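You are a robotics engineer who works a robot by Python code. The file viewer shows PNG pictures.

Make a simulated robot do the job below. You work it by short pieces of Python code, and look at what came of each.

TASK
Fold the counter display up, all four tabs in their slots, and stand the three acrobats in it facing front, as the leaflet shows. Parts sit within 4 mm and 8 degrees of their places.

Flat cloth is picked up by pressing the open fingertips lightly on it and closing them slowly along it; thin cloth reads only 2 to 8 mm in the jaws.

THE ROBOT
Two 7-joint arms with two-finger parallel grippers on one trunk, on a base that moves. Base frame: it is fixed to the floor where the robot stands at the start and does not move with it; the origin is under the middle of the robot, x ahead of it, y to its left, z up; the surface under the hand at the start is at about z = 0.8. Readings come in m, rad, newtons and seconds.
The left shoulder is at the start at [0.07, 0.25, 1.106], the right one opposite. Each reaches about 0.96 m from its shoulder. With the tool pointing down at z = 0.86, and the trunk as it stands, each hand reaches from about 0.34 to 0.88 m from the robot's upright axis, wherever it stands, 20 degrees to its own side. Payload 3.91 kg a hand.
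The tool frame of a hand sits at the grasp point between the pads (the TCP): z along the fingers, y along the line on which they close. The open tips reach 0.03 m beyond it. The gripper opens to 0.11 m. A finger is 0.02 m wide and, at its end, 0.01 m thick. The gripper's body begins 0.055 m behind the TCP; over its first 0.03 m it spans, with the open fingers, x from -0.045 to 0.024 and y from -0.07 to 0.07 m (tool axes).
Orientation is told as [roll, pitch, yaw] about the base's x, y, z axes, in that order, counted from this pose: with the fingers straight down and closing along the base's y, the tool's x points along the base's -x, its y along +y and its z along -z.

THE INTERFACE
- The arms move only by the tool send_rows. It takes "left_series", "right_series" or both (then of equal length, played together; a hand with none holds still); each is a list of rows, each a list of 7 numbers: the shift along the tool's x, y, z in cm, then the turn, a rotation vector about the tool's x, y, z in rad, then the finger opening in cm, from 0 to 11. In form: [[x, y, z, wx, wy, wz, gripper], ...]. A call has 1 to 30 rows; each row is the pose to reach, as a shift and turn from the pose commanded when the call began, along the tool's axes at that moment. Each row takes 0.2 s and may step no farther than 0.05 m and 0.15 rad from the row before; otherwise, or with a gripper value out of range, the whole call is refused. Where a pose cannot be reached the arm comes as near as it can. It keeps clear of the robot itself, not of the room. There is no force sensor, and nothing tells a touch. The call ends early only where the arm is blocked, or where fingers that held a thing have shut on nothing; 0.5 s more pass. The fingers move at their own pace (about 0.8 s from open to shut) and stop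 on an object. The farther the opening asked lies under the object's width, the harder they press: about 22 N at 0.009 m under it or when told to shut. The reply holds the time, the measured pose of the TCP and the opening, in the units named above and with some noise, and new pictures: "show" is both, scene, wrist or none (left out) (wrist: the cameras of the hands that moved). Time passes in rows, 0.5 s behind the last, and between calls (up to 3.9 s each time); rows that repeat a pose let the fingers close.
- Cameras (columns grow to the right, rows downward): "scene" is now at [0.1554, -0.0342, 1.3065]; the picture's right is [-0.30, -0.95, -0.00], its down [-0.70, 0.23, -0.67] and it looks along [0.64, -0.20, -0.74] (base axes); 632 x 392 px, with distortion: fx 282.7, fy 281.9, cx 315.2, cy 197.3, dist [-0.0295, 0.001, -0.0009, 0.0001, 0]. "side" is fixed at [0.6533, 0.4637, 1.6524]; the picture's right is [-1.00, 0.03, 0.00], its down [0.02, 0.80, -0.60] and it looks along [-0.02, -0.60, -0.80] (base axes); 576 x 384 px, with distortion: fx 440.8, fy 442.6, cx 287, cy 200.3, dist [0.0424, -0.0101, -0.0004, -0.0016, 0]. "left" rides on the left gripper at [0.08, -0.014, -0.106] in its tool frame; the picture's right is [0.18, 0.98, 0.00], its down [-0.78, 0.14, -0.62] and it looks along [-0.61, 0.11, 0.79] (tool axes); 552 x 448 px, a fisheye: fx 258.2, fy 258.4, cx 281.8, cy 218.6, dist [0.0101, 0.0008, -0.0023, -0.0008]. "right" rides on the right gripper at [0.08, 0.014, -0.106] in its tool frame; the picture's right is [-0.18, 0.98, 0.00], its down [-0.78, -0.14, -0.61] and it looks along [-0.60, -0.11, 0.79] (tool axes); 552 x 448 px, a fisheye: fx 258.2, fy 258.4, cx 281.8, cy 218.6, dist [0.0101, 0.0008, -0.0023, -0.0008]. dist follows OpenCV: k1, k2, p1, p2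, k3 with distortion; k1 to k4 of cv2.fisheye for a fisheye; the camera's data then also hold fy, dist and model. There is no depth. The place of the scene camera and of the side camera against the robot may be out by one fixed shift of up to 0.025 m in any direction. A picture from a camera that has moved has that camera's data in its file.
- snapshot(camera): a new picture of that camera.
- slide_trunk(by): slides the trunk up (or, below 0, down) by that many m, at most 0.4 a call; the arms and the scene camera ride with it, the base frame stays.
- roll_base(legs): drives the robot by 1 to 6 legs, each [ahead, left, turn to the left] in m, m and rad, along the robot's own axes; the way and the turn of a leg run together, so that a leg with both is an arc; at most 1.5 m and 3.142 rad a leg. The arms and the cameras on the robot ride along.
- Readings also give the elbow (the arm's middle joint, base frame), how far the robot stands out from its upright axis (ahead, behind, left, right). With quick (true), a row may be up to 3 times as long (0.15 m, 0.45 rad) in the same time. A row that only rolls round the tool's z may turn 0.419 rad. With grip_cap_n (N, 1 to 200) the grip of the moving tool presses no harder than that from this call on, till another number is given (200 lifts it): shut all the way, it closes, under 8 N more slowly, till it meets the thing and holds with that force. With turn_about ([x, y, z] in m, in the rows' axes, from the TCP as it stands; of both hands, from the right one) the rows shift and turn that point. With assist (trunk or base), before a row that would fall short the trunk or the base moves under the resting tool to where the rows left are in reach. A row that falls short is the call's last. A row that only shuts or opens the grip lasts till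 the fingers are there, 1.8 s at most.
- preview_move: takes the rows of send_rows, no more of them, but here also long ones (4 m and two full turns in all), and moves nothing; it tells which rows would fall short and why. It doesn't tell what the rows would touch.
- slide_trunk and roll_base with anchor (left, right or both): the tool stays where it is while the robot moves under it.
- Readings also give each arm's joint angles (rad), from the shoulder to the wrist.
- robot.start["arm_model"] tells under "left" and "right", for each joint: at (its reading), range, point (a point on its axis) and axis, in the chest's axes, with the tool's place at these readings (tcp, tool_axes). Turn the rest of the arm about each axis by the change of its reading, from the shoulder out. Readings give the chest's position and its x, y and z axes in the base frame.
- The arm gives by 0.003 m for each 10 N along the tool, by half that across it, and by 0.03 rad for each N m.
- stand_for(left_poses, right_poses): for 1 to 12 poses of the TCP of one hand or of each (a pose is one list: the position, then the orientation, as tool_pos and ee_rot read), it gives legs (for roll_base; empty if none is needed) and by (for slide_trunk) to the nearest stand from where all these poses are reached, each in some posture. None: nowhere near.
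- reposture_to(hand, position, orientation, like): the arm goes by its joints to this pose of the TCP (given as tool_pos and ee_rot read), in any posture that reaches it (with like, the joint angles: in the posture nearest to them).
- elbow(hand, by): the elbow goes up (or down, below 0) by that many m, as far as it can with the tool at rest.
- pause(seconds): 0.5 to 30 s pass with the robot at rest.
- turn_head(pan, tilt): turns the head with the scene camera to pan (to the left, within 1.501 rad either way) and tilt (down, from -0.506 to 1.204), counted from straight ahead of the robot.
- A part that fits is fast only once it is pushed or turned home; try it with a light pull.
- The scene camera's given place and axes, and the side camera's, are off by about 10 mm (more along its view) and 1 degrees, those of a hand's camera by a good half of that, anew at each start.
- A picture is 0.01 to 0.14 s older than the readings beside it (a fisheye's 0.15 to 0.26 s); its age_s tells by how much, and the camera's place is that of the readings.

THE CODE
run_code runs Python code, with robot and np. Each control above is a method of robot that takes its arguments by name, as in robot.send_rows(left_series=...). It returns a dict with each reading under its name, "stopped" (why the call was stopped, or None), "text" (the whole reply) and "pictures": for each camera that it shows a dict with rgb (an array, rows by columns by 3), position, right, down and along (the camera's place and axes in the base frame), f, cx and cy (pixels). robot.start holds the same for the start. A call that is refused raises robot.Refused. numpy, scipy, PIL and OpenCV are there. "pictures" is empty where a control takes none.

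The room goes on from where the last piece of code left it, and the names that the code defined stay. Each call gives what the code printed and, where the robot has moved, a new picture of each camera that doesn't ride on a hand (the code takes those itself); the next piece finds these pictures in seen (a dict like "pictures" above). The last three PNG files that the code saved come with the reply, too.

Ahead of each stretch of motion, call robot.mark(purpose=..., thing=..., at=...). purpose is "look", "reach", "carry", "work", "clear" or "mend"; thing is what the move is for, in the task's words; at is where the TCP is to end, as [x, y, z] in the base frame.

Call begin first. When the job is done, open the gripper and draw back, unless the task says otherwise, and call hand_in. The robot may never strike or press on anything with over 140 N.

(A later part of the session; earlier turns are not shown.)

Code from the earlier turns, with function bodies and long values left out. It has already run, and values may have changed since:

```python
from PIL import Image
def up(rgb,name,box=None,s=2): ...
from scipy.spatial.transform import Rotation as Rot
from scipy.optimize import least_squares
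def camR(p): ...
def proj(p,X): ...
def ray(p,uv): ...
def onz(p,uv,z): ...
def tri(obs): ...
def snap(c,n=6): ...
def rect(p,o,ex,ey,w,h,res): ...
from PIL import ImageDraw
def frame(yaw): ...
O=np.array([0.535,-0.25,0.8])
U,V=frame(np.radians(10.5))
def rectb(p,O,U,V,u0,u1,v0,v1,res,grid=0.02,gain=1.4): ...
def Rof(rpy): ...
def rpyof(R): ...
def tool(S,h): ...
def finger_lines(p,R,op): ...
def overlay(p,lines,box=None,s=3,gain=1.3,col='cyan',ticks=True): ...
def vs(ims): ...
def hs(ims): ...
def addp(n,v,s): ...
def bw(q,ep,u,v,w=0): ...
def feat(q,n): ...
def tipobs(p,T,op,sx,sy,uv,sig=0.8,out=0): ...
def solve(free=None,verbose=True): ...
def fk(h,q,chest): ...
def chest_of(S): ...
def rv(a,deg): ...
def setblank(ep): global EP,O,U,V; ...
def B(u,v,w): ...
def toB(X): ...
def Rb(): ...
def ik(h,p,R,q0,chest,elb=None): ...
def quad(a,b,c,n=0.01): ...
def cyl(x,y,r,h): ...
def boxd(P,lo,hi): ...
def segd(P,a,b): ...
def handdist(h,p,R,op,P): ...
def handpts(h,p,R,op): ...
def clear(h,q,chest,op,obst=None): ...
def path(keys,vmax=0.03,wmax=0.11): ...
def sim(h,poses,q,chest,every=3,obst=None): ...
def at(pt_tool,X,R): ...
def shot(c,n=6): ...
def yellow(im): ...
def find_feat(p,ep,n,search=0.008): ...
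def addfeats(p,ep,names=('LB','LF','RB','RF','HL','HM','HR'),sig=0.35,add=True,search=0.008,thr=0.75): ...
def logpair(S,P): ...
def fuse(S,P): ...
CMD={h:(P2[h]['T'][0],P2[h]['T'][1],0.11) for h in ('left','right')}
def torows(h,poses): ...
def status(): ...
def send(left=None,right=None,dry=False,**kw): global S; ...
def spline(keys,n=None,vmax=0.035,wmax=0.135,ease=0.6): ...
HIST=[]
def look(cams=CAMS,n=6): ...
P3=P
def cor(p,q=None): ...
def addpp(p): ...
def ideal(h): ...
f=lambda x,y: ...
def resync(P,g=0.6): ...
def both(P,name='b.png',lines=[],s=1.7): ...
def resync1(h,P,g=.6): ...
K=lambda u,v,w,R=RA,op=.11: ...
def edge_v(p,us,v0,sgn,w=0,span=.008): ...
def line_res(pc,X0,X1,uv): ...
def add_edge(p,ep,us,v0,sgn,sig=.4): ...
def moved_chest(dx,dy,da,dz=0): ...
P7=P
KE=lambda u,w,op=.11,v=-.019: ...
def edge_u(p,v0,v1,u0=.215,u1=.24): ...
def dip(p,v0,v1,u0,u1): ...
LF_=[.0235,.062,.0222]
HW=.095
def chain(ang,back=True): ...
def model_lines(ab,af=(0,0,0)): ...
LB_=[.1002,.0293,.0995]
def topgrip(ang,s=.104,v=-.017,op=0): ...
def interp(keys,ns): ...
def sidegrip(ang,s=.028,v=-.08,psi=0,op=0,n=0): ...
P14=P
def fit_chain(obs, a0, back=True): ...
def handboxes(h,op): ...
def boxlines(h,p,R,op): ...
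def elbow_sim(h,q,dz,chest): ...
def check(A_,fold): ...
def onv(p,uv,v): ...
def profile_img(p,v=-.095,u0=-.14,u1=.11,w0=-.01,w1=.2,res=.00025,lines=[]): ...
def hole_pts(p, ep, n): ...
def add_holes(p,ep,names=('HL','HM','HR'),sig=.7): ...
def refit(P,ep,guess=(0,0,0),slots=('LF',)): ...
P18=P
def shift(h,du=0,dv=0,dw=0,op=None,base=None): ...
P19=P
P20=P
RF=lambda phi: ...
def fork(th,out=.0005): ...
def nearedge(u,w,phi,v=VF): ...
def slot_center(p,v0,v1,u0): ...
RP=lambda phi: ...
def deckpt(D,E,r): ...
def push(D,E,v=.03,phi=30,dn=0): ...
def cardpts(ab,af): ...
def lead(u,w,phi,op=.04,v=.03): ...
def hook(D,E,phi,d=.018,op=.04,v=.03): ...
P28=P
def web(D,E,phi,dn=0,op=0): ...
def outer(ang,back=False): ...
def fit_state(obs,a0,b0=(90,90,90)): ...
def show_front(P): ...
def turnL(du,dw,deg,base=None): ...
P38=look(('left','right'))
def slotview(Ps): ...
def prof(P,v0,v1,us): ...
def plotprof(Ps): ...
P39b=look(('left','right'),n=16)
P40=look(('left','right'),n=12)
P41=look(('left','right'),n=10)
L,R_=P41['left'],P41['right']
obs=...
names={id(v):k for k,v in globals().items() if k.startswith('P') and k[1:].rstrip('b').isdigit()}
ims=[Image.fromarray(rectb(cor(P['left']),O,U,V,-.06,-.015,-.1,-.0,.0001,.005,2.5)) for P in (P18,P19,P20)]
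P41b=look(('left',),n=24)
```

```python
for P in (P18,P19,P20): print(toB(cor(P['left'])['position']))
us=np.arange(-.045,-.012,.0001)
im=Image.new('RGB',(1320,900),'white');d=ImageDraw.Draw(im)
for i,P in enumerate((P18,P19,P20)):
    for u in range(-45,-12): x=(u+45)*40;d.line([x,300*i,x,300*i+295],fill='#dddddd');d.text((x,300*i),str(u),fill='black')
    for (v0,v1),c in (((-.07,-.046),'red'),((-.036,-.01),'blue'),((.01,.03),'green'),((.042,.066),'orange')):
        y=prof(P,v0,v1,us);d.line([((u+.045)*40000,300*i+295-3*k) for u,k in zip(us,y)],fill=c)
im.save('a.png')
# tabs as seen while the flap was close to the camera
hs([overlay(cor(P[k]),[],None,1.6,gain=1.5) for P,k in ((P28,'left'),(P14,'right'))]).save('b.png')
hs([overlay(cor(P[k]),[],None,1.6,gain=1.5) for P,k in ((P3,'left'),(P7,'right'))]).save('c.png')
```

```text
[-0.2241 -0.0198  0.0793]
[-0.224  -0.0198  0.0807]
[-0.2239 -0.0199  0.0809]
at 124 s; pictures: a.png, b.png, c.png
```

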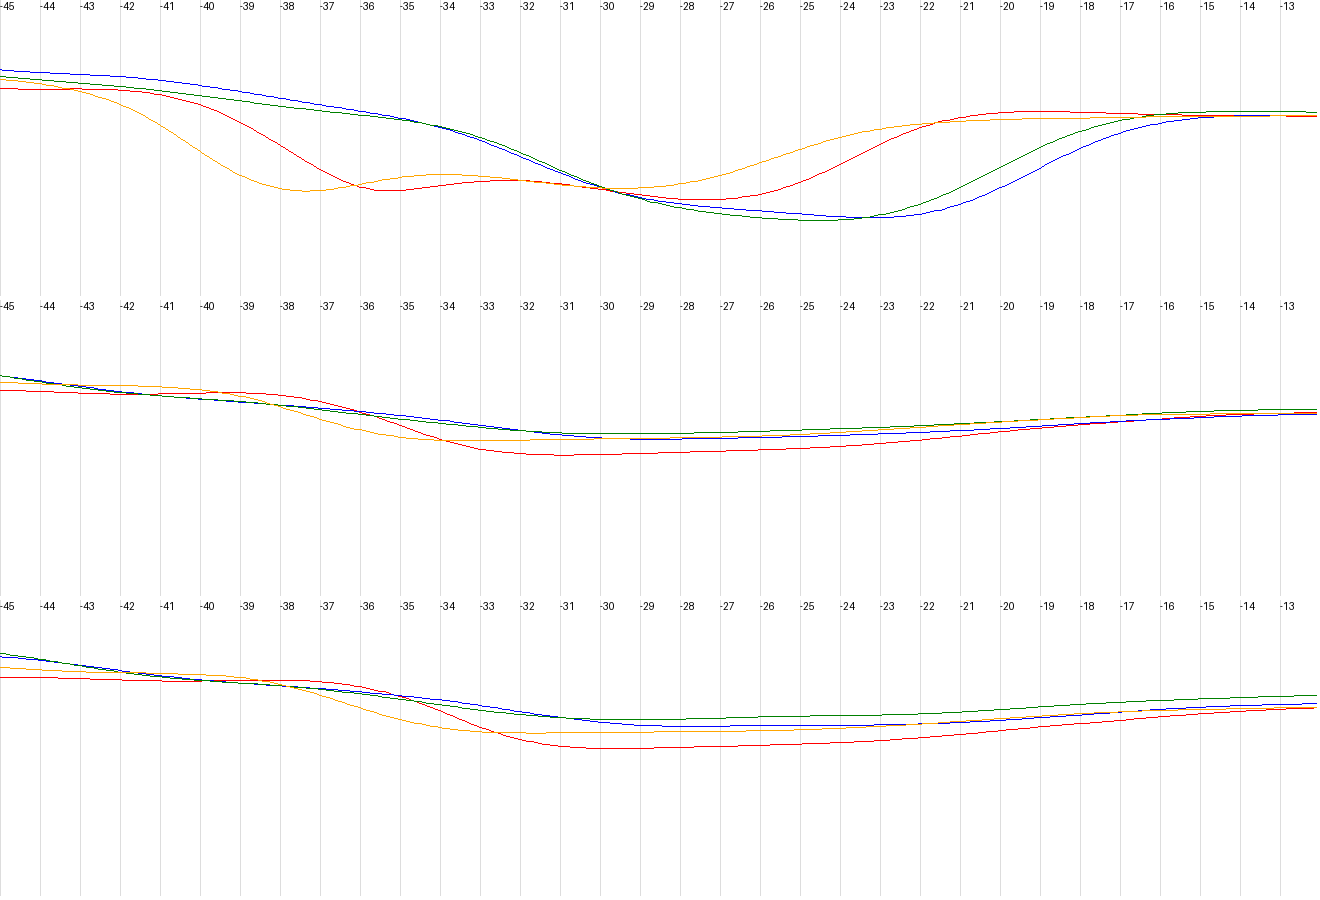

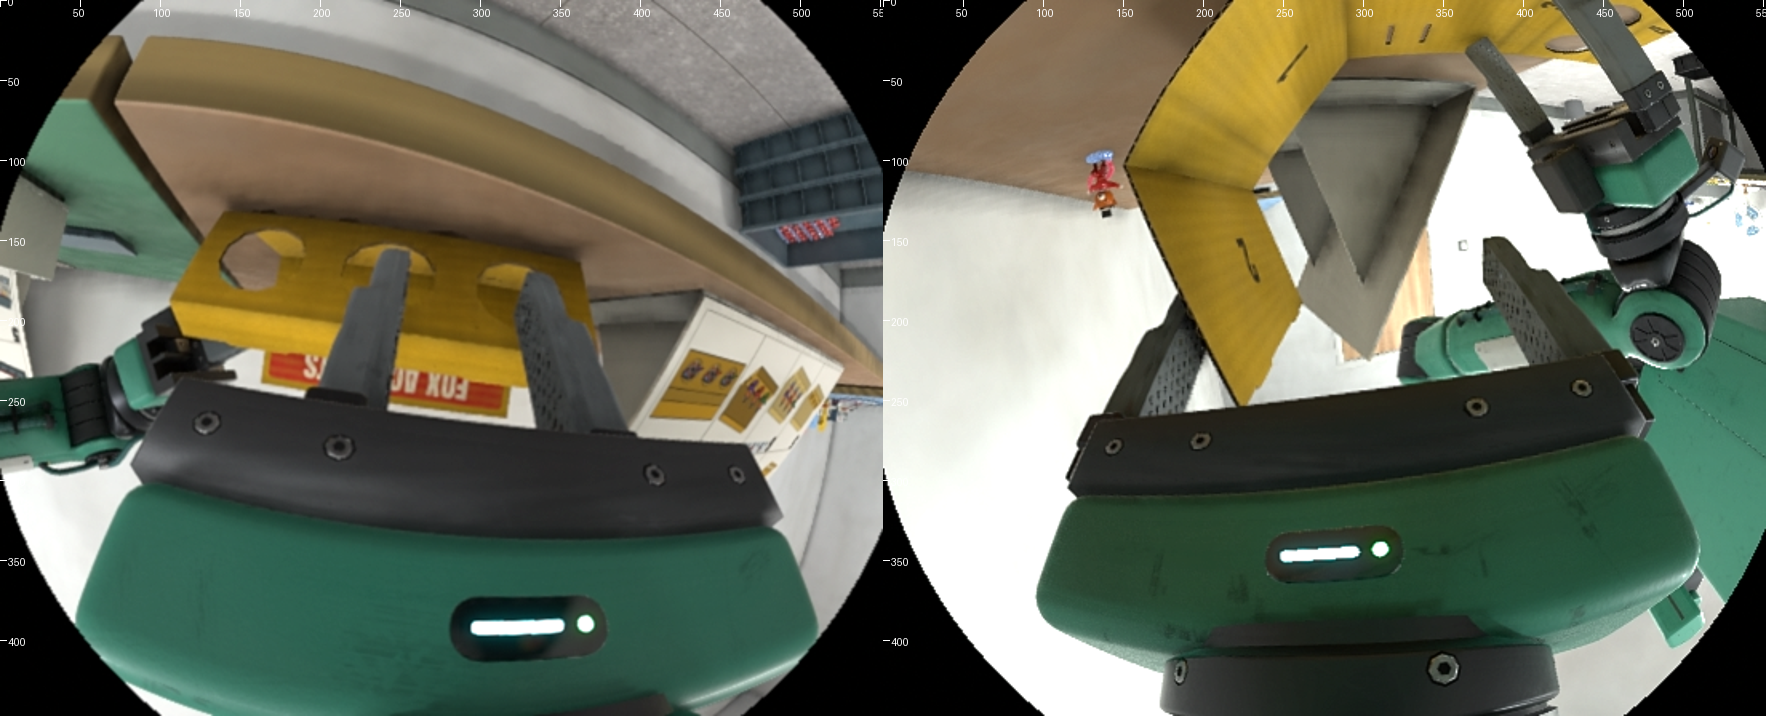

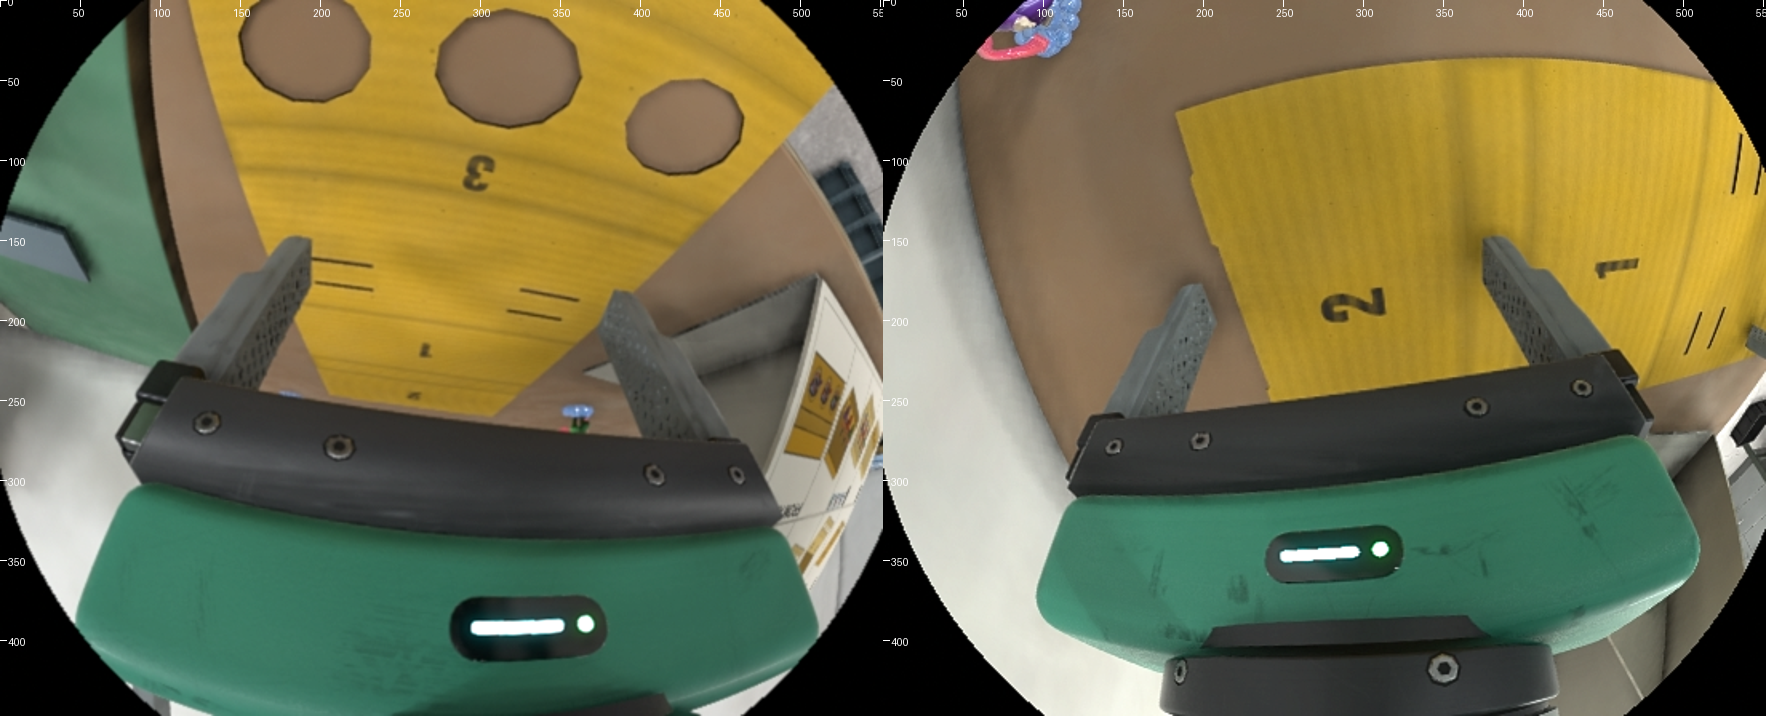

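```python
c0=CMD['left']
k2=turnL(.002,-.004,1.5,c0)
robot.mark(purpose='work',thing='front tabs of the counter display',at=[float(x) for x in k2[0]])
send(left=[turnL(0,-.002,.7,c0),turnL(.0008,-.0036,1.3,c0),k2])
S=robot.pause(seconds=0.5)
P42=look(('left','right'),n=12)
show_front(P42);slotview((P41b,P42));plotprof((P40,P41b,P42)).save('b.png')
```

```text
t 124.8 rows 3 stopped None chest [-0.0195, -0.28, 1.2548]
["left joints allow a turn about the tool's z of: [1.571, -5.061]"]
left B [-87.4  29.8  33.4] err mm [-2.1 -0.2  8.9] deg [-0.3 -0.3 -0.3] op 0.0227 q [1.506, 0.052, -2.126, 1.702, -1.78, 1.03, -1.415] elb [0.3915, 0.0563, 1.2182] ('leaflet', np.float64(0.043))
right B [ -30.9 -104.4   55.6] err mm [1.7 0.2 6.6] deg [ 0.3 -0.4 -0.6] op 0.0014 q [0.456, 0.887, -0.831, 1.693, -1.208, 0.988, -1.37] elb [0.2753, -0.7831, 1.0243] ('tray', np.float64(0.068))
at 125 s; pictures: scene, side, a.png, c.png, b.png
```

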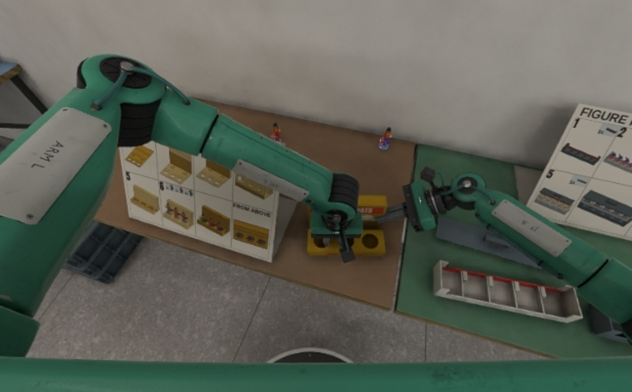

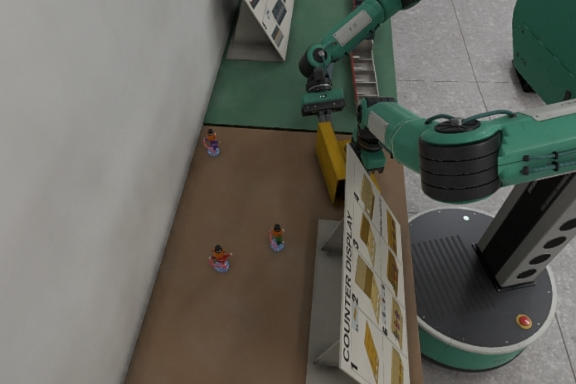

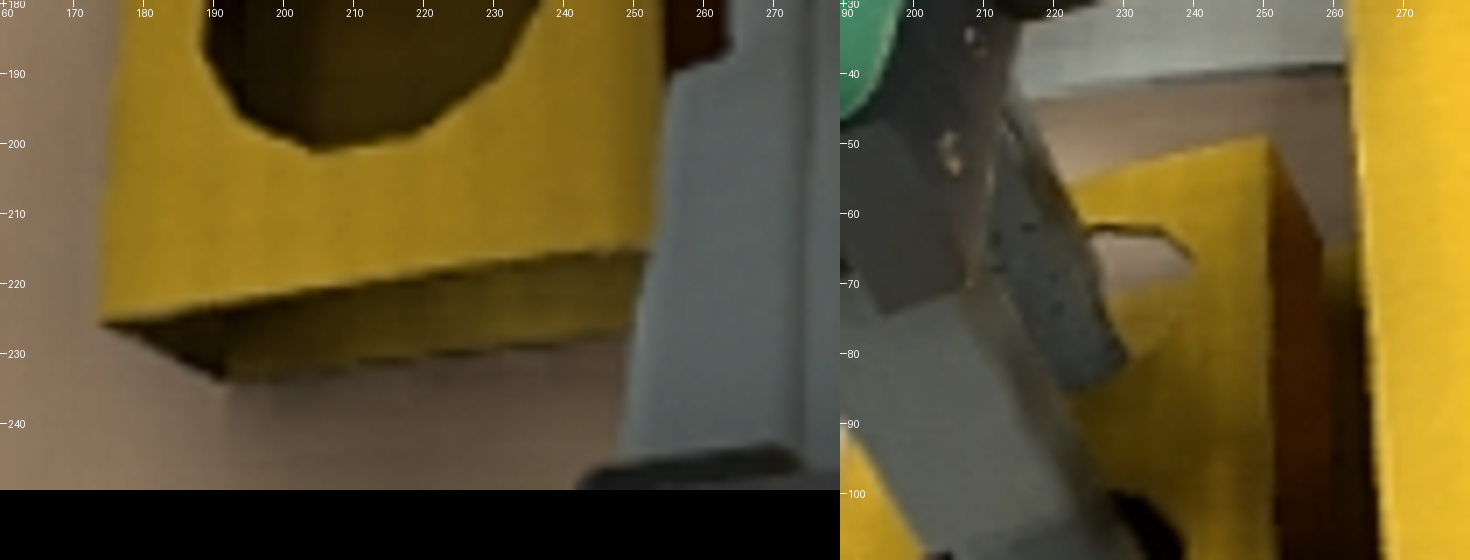

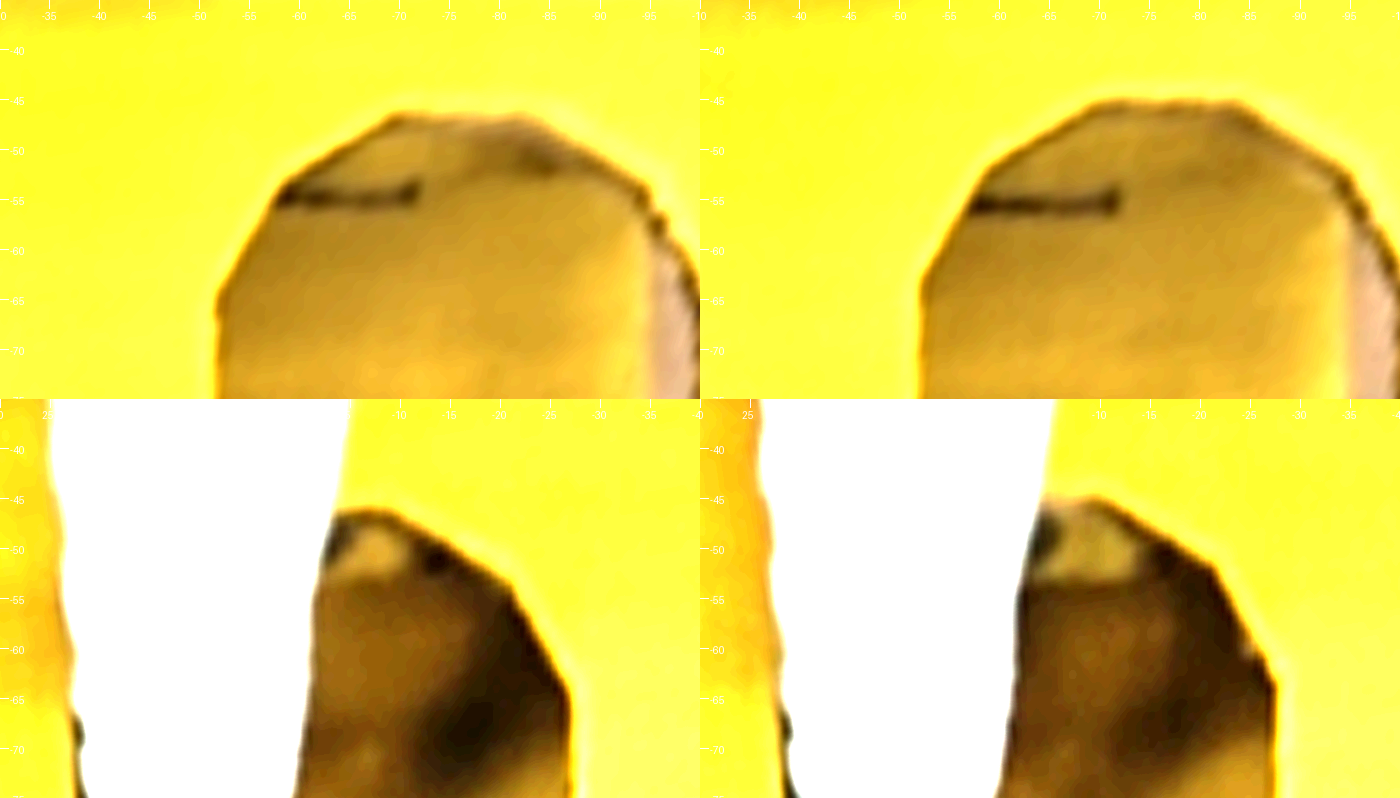

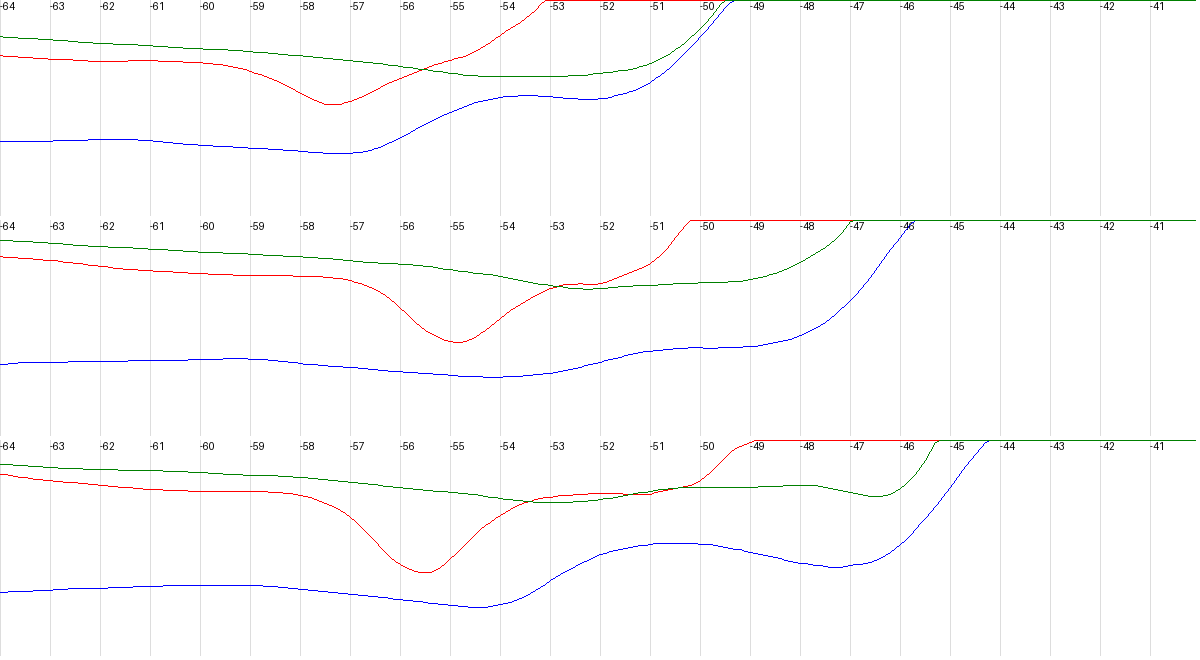

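```python
c0=CMD['left']
k2=turnL(-.0048,.005,-3.,c0)
robot.mark(purpose='work',thing='front tabs of the counter display',at=[float(x) for x in k2[0]])
send(left=[turnL(-.0005,.005,-2.5,c0),turnL(-.0015,.009,-5.5,c0),turnL(-.003,.0098,-6.2,c0),turnL(-.0048,.0098,-6.2,c0),turnL(-.0048,.0075,-4.6,c0),k2])
S=robot.pause(seconds=0.5)
P43=look(('left','right'),n=12)
show_front(P43);slotview((P42,P43));plotprof((P40,P42,P43)).save('b.png')
```

```text
t 126.8 rows 6 stopped None chest [-0.0169, -0.2795, 1.2552]
["left joints allow a turn about the tool's z of: [1.745, -5.061]"]
left B [-90.2  29.4  32.3] err mm [ 0.7 -0.6  3. ] deg [-0.3 -0.  -0.1] op 0.0228 q [1.515, 0.045, -2.14, 1.738, -1.852, 1.031, -1.333] elb [0.3941, 0.0542, 1.2221] ('leaflet', np.float64(0.05))
right B [ -30.6 -104.3   55.6] err mm [1.9 0.3 6.6] deg [ 0.3 -0.3 -0.2] op 0.0014 q [0.457, 0.888, -0.833, 1.698, -1.21, 0.988, -1.367] elb [0.2714, -0.7857, 1.0219] ('tray', np.float64(0.07))
at 127 s; pictures: scene, side, a.png, c.png, b.png
```

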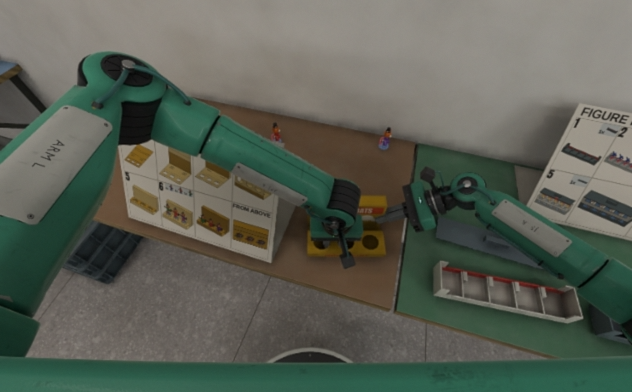

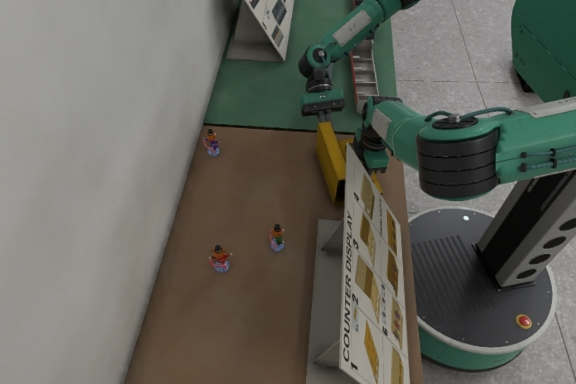

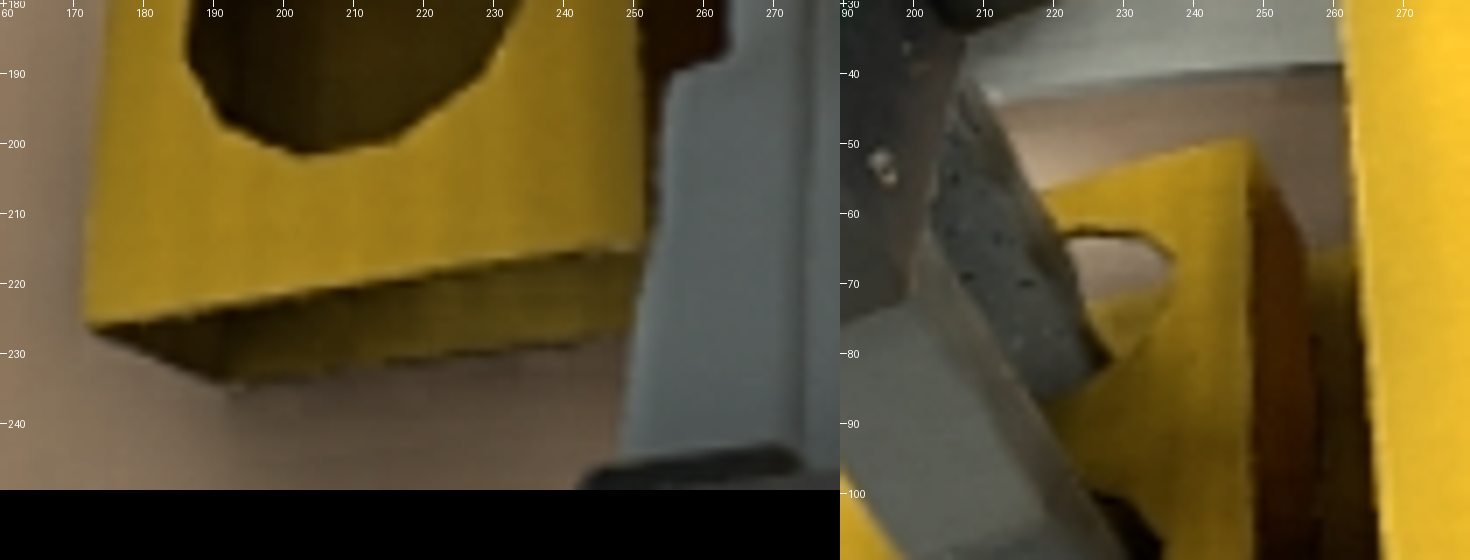

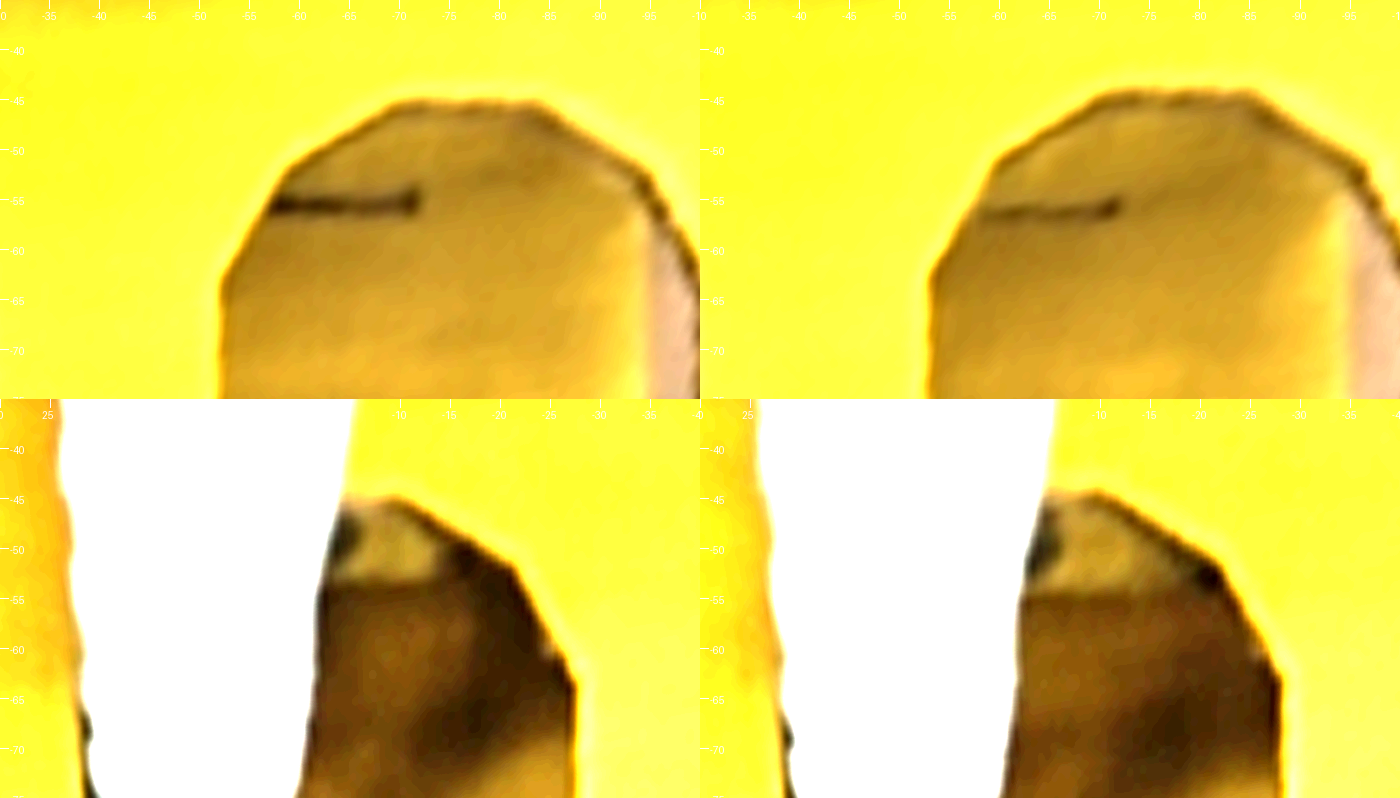

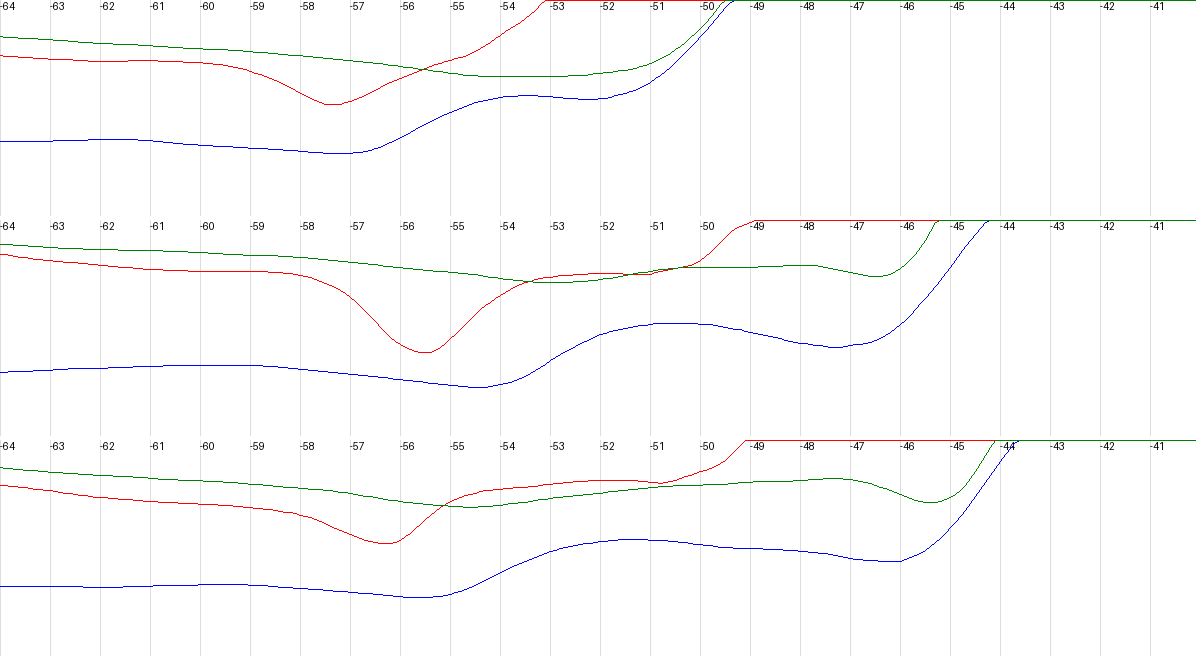

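```python
show_front(P43)
def deckpose(P,pts):
    p=cor(P['left']);pt,Rt=p['T']
    loc=np.array([[-.0315,-HW,.0005],[.0315,-HW,.0005],[-.0315,HW,.0005],[.0315,HW,.0005]])
    def W(x): return np.array([B(*(q+x[:3])) for q in Rot.from_rotvec(x[3:]).apply(loc)])
    o=least_squares(lambda x:(proj(p,W(x))-pts).ravel(),np.r_[-.085,0,.0227,0,0,0]);x=o.x
    c=B(*(x[:3]+Rot.from_rotvec(x[3:]).apply([0,.03,0])))
    print(np.round(x[:3]*1000,1),np.round(np.degrees(x[3:]),1),'web in tool',np.round(Rt.T@(c-pt)*1000,1),np.round(o.fun,1))
deckpose(P38,np.array([(67.5,119.5),(94.5,205.5),(426.5,170.5),(378.5,247.5)]))
deckpose(P41,np.array([(68.5,117.5),(92,208),(426,168.5),(379.5,250.5)]))
hs([overlay(cor(P['left']),[],(185,145,300,230),7,gain=5.) for P in (P38,P43)]).save('a.png')
```

```text
[-86.3   0.2  23.9] [ 0.3 -2.   0.5] web in tool [ 0.5 -0.3 11.8] [-0.1 -0.2  0.3  0.2  0.3 -0.2 -0.5  0.1]
[-89.9   0.5  23.6] [ 0.1 -1.1 -0.2] web in tool [ 0.8 -0.2 10.9] [-0.1 -0.1  0.2  0.2  0.2 -0.1 -0.3  0.1]
at 127 s; pictures: b.png, a.png
```

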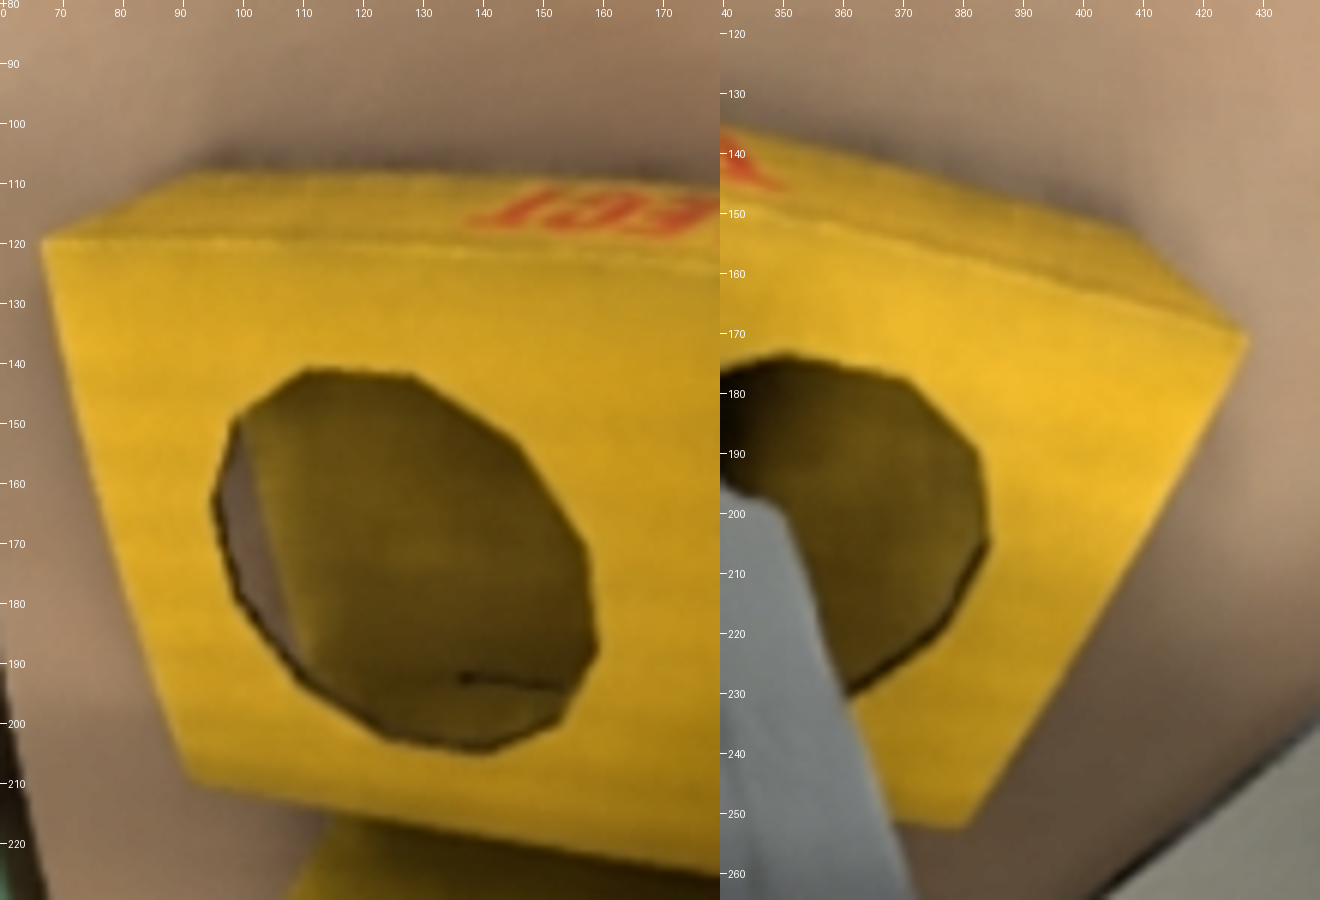

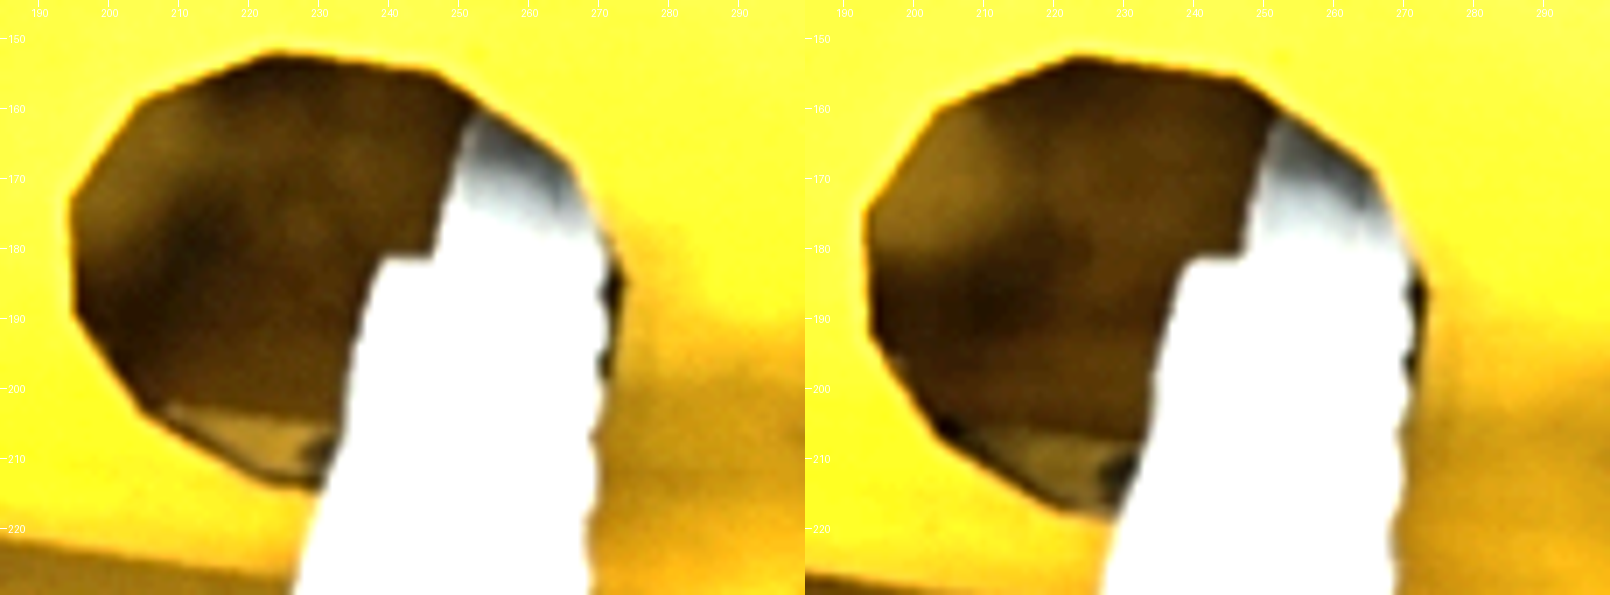

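```python
deckpose(P43,np.array([(66,119.5),(90.5,209.5),(427.5,170.5),(380.5,252.5)]))
c0=CMD['left']
k2=turnL(.0005,-.0045,2.5,c0)
robot.mark(purpose='work',thing='front tabs of the counter display',at=[float(x) for x in k2[0]])
send(left=[turnL(0,-.0015,.8,c0),turnL(0,-.0035,1.8,c0),k2])
S=robot.pause(seconds=0.5)
P44=look(('left','right'),n=12)
show_front(P44);slotview((P43,P44));plotprof((P42,P43,P44)).save('b.png')
```

```text
[-89.5  -0.6  23.6] [ 0.2 -2.   0.2] web in tool [ 0.8 -0.6  8.8] [-0.2 -0.3  0.4  0.4  0.3 -0.2 -0.6  0.2]
t 128.1 rows 3 stopped None chest [-0.0171, -0.28, 1.2548]
["left joints allow a turn about the tool's z of: [1.571, -5.061]"]
left B [-90.   29.6  31.7] err mm [-0.3 -0.4  6.7] deg [-0.1 -0.9  0.2] op 0.0228 q [1.508, 0.047, -2.133, 1.717, -1.812, 1.031, -1.374] elb [0.3935, 0.056, 1.2209] ('leaflet', np.float64(0.045))
right B [ -30.7 -104.3   55.6] err mm [1.8 0.4 6.6] deg [ 0.3 -0.3 -0.3] op 0.0014 q [0.456, 0.887, -0.831, 1.696, -1.208, 0.99, -1.37] elb [0.2714, -0.7857, 1.0219] ('tray', np.float64(0.07))
at 129 s; pictures: scene, side, a.png, c.png, b.png
```

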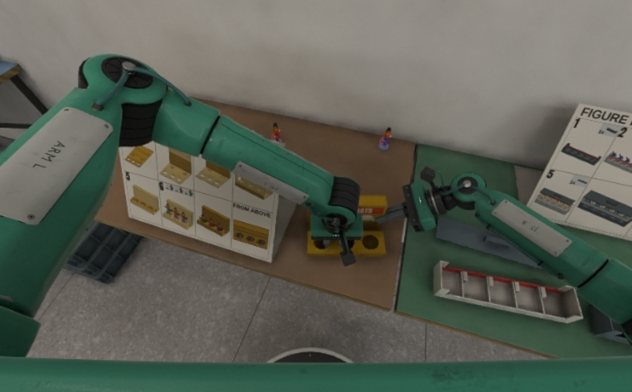

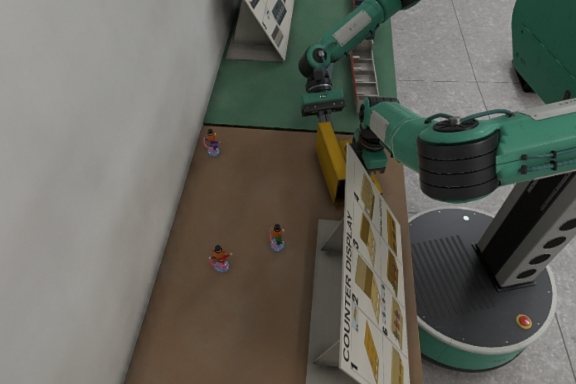

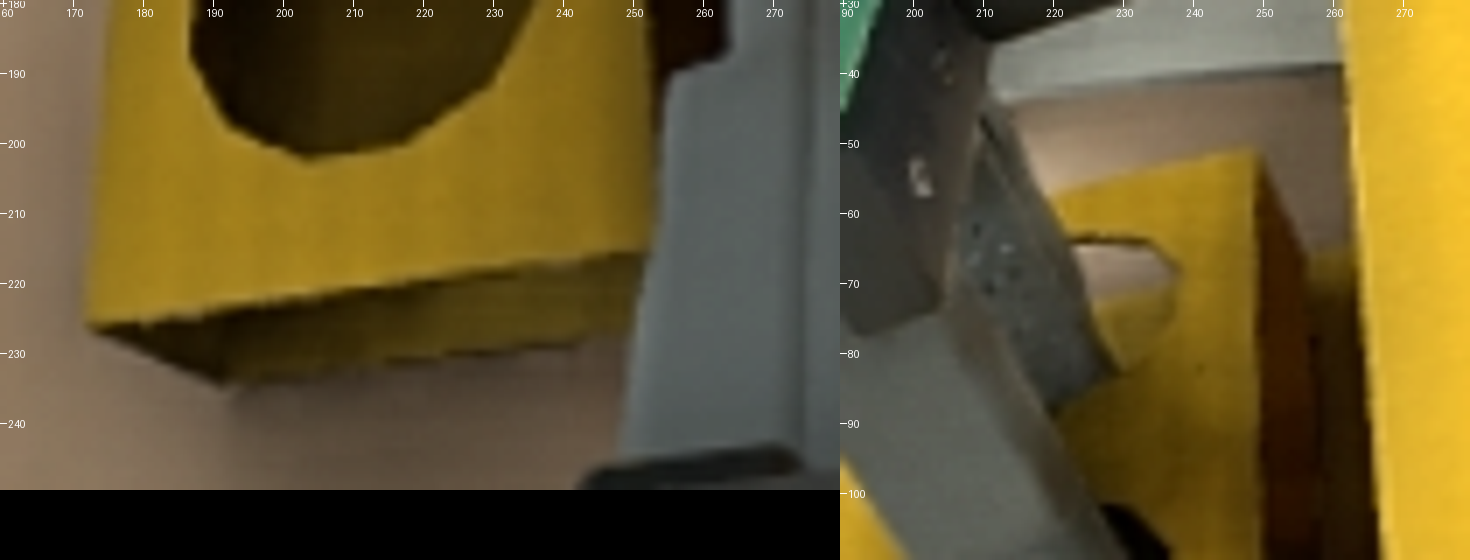

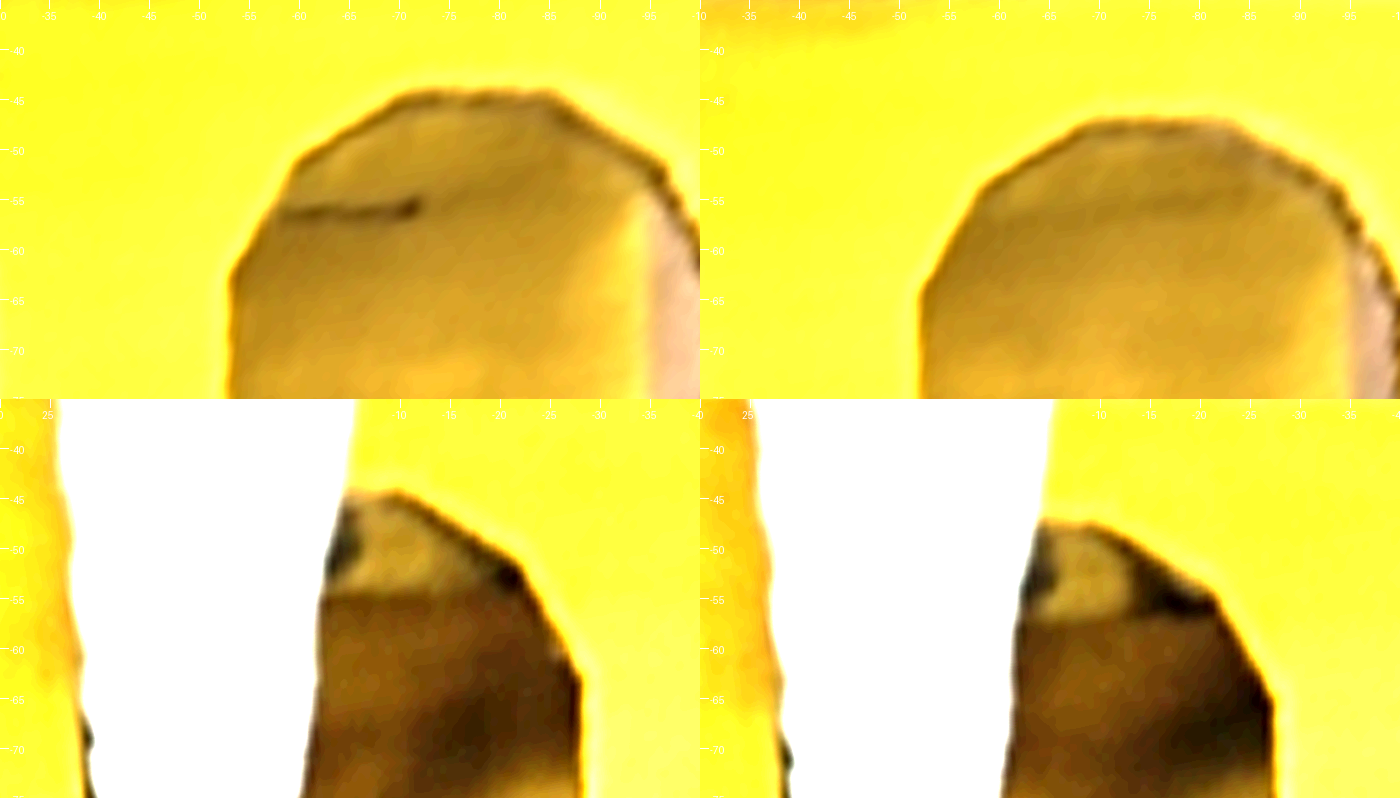

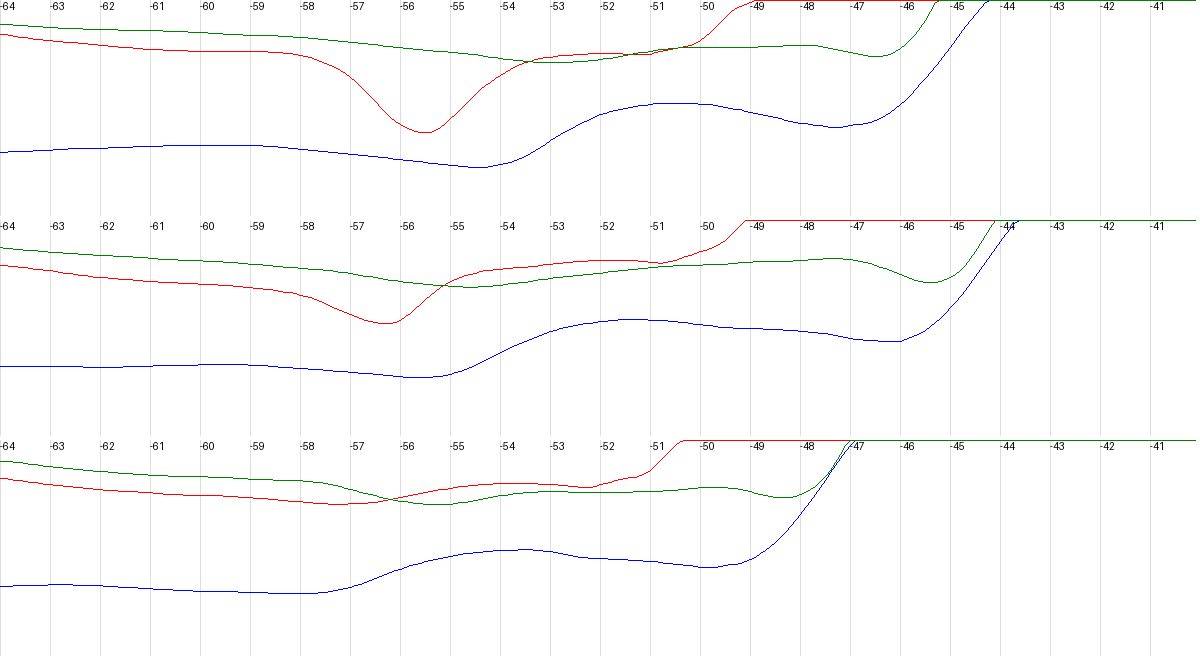

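```python
c0=CMD['left']
k2=turnL(.0065,-.0012,.5,c0)
robot.mark(purpose='work',thing='front tabs of the counter display',at=[float(x) for x in k2[0]])
send(left=[turnL(.0025,-.0012,.5,c0),turnL(.005,-.0012,.5,c0),k2])
S=robot.pause(seconds=0.5)
P45=look(('left','right'),n=8)
show_front(P45);slotview((P44,P45))
```

```text
t 129.5 rows 3 stopped None chest [-0.0206, -0.2804, 1.2545]
["left joints allow a turn about the tool's z of: [1.571, -5.061]"]
left B [-88.   30.4  31.5] err mm [-4.9  0.4  7.7] deg [-0.2 -0.  -0.3] op 0.0228 q [1.503, 0.052, -2.126, 1.696, -1.777, 1.03, -1.424] elb [0.3946, 0.0565, 1.2182] ('leaflet', np.float64(0.043))
right B [ -30.8 -104.8   55.6] err mm [ 1.7 -0.2  6.6] deg [ 0.3 -0.4 -0.4] op 0.0015 q [0.456, 0.887, -0.831, 1.693, -1.208, 0.986, -1.37] elb [0.2714, -0.7857, 1.0219] ('tray', np.float64(0.067))
at 130 s; pictures: scene, side, a.png, b.png, c.png
```

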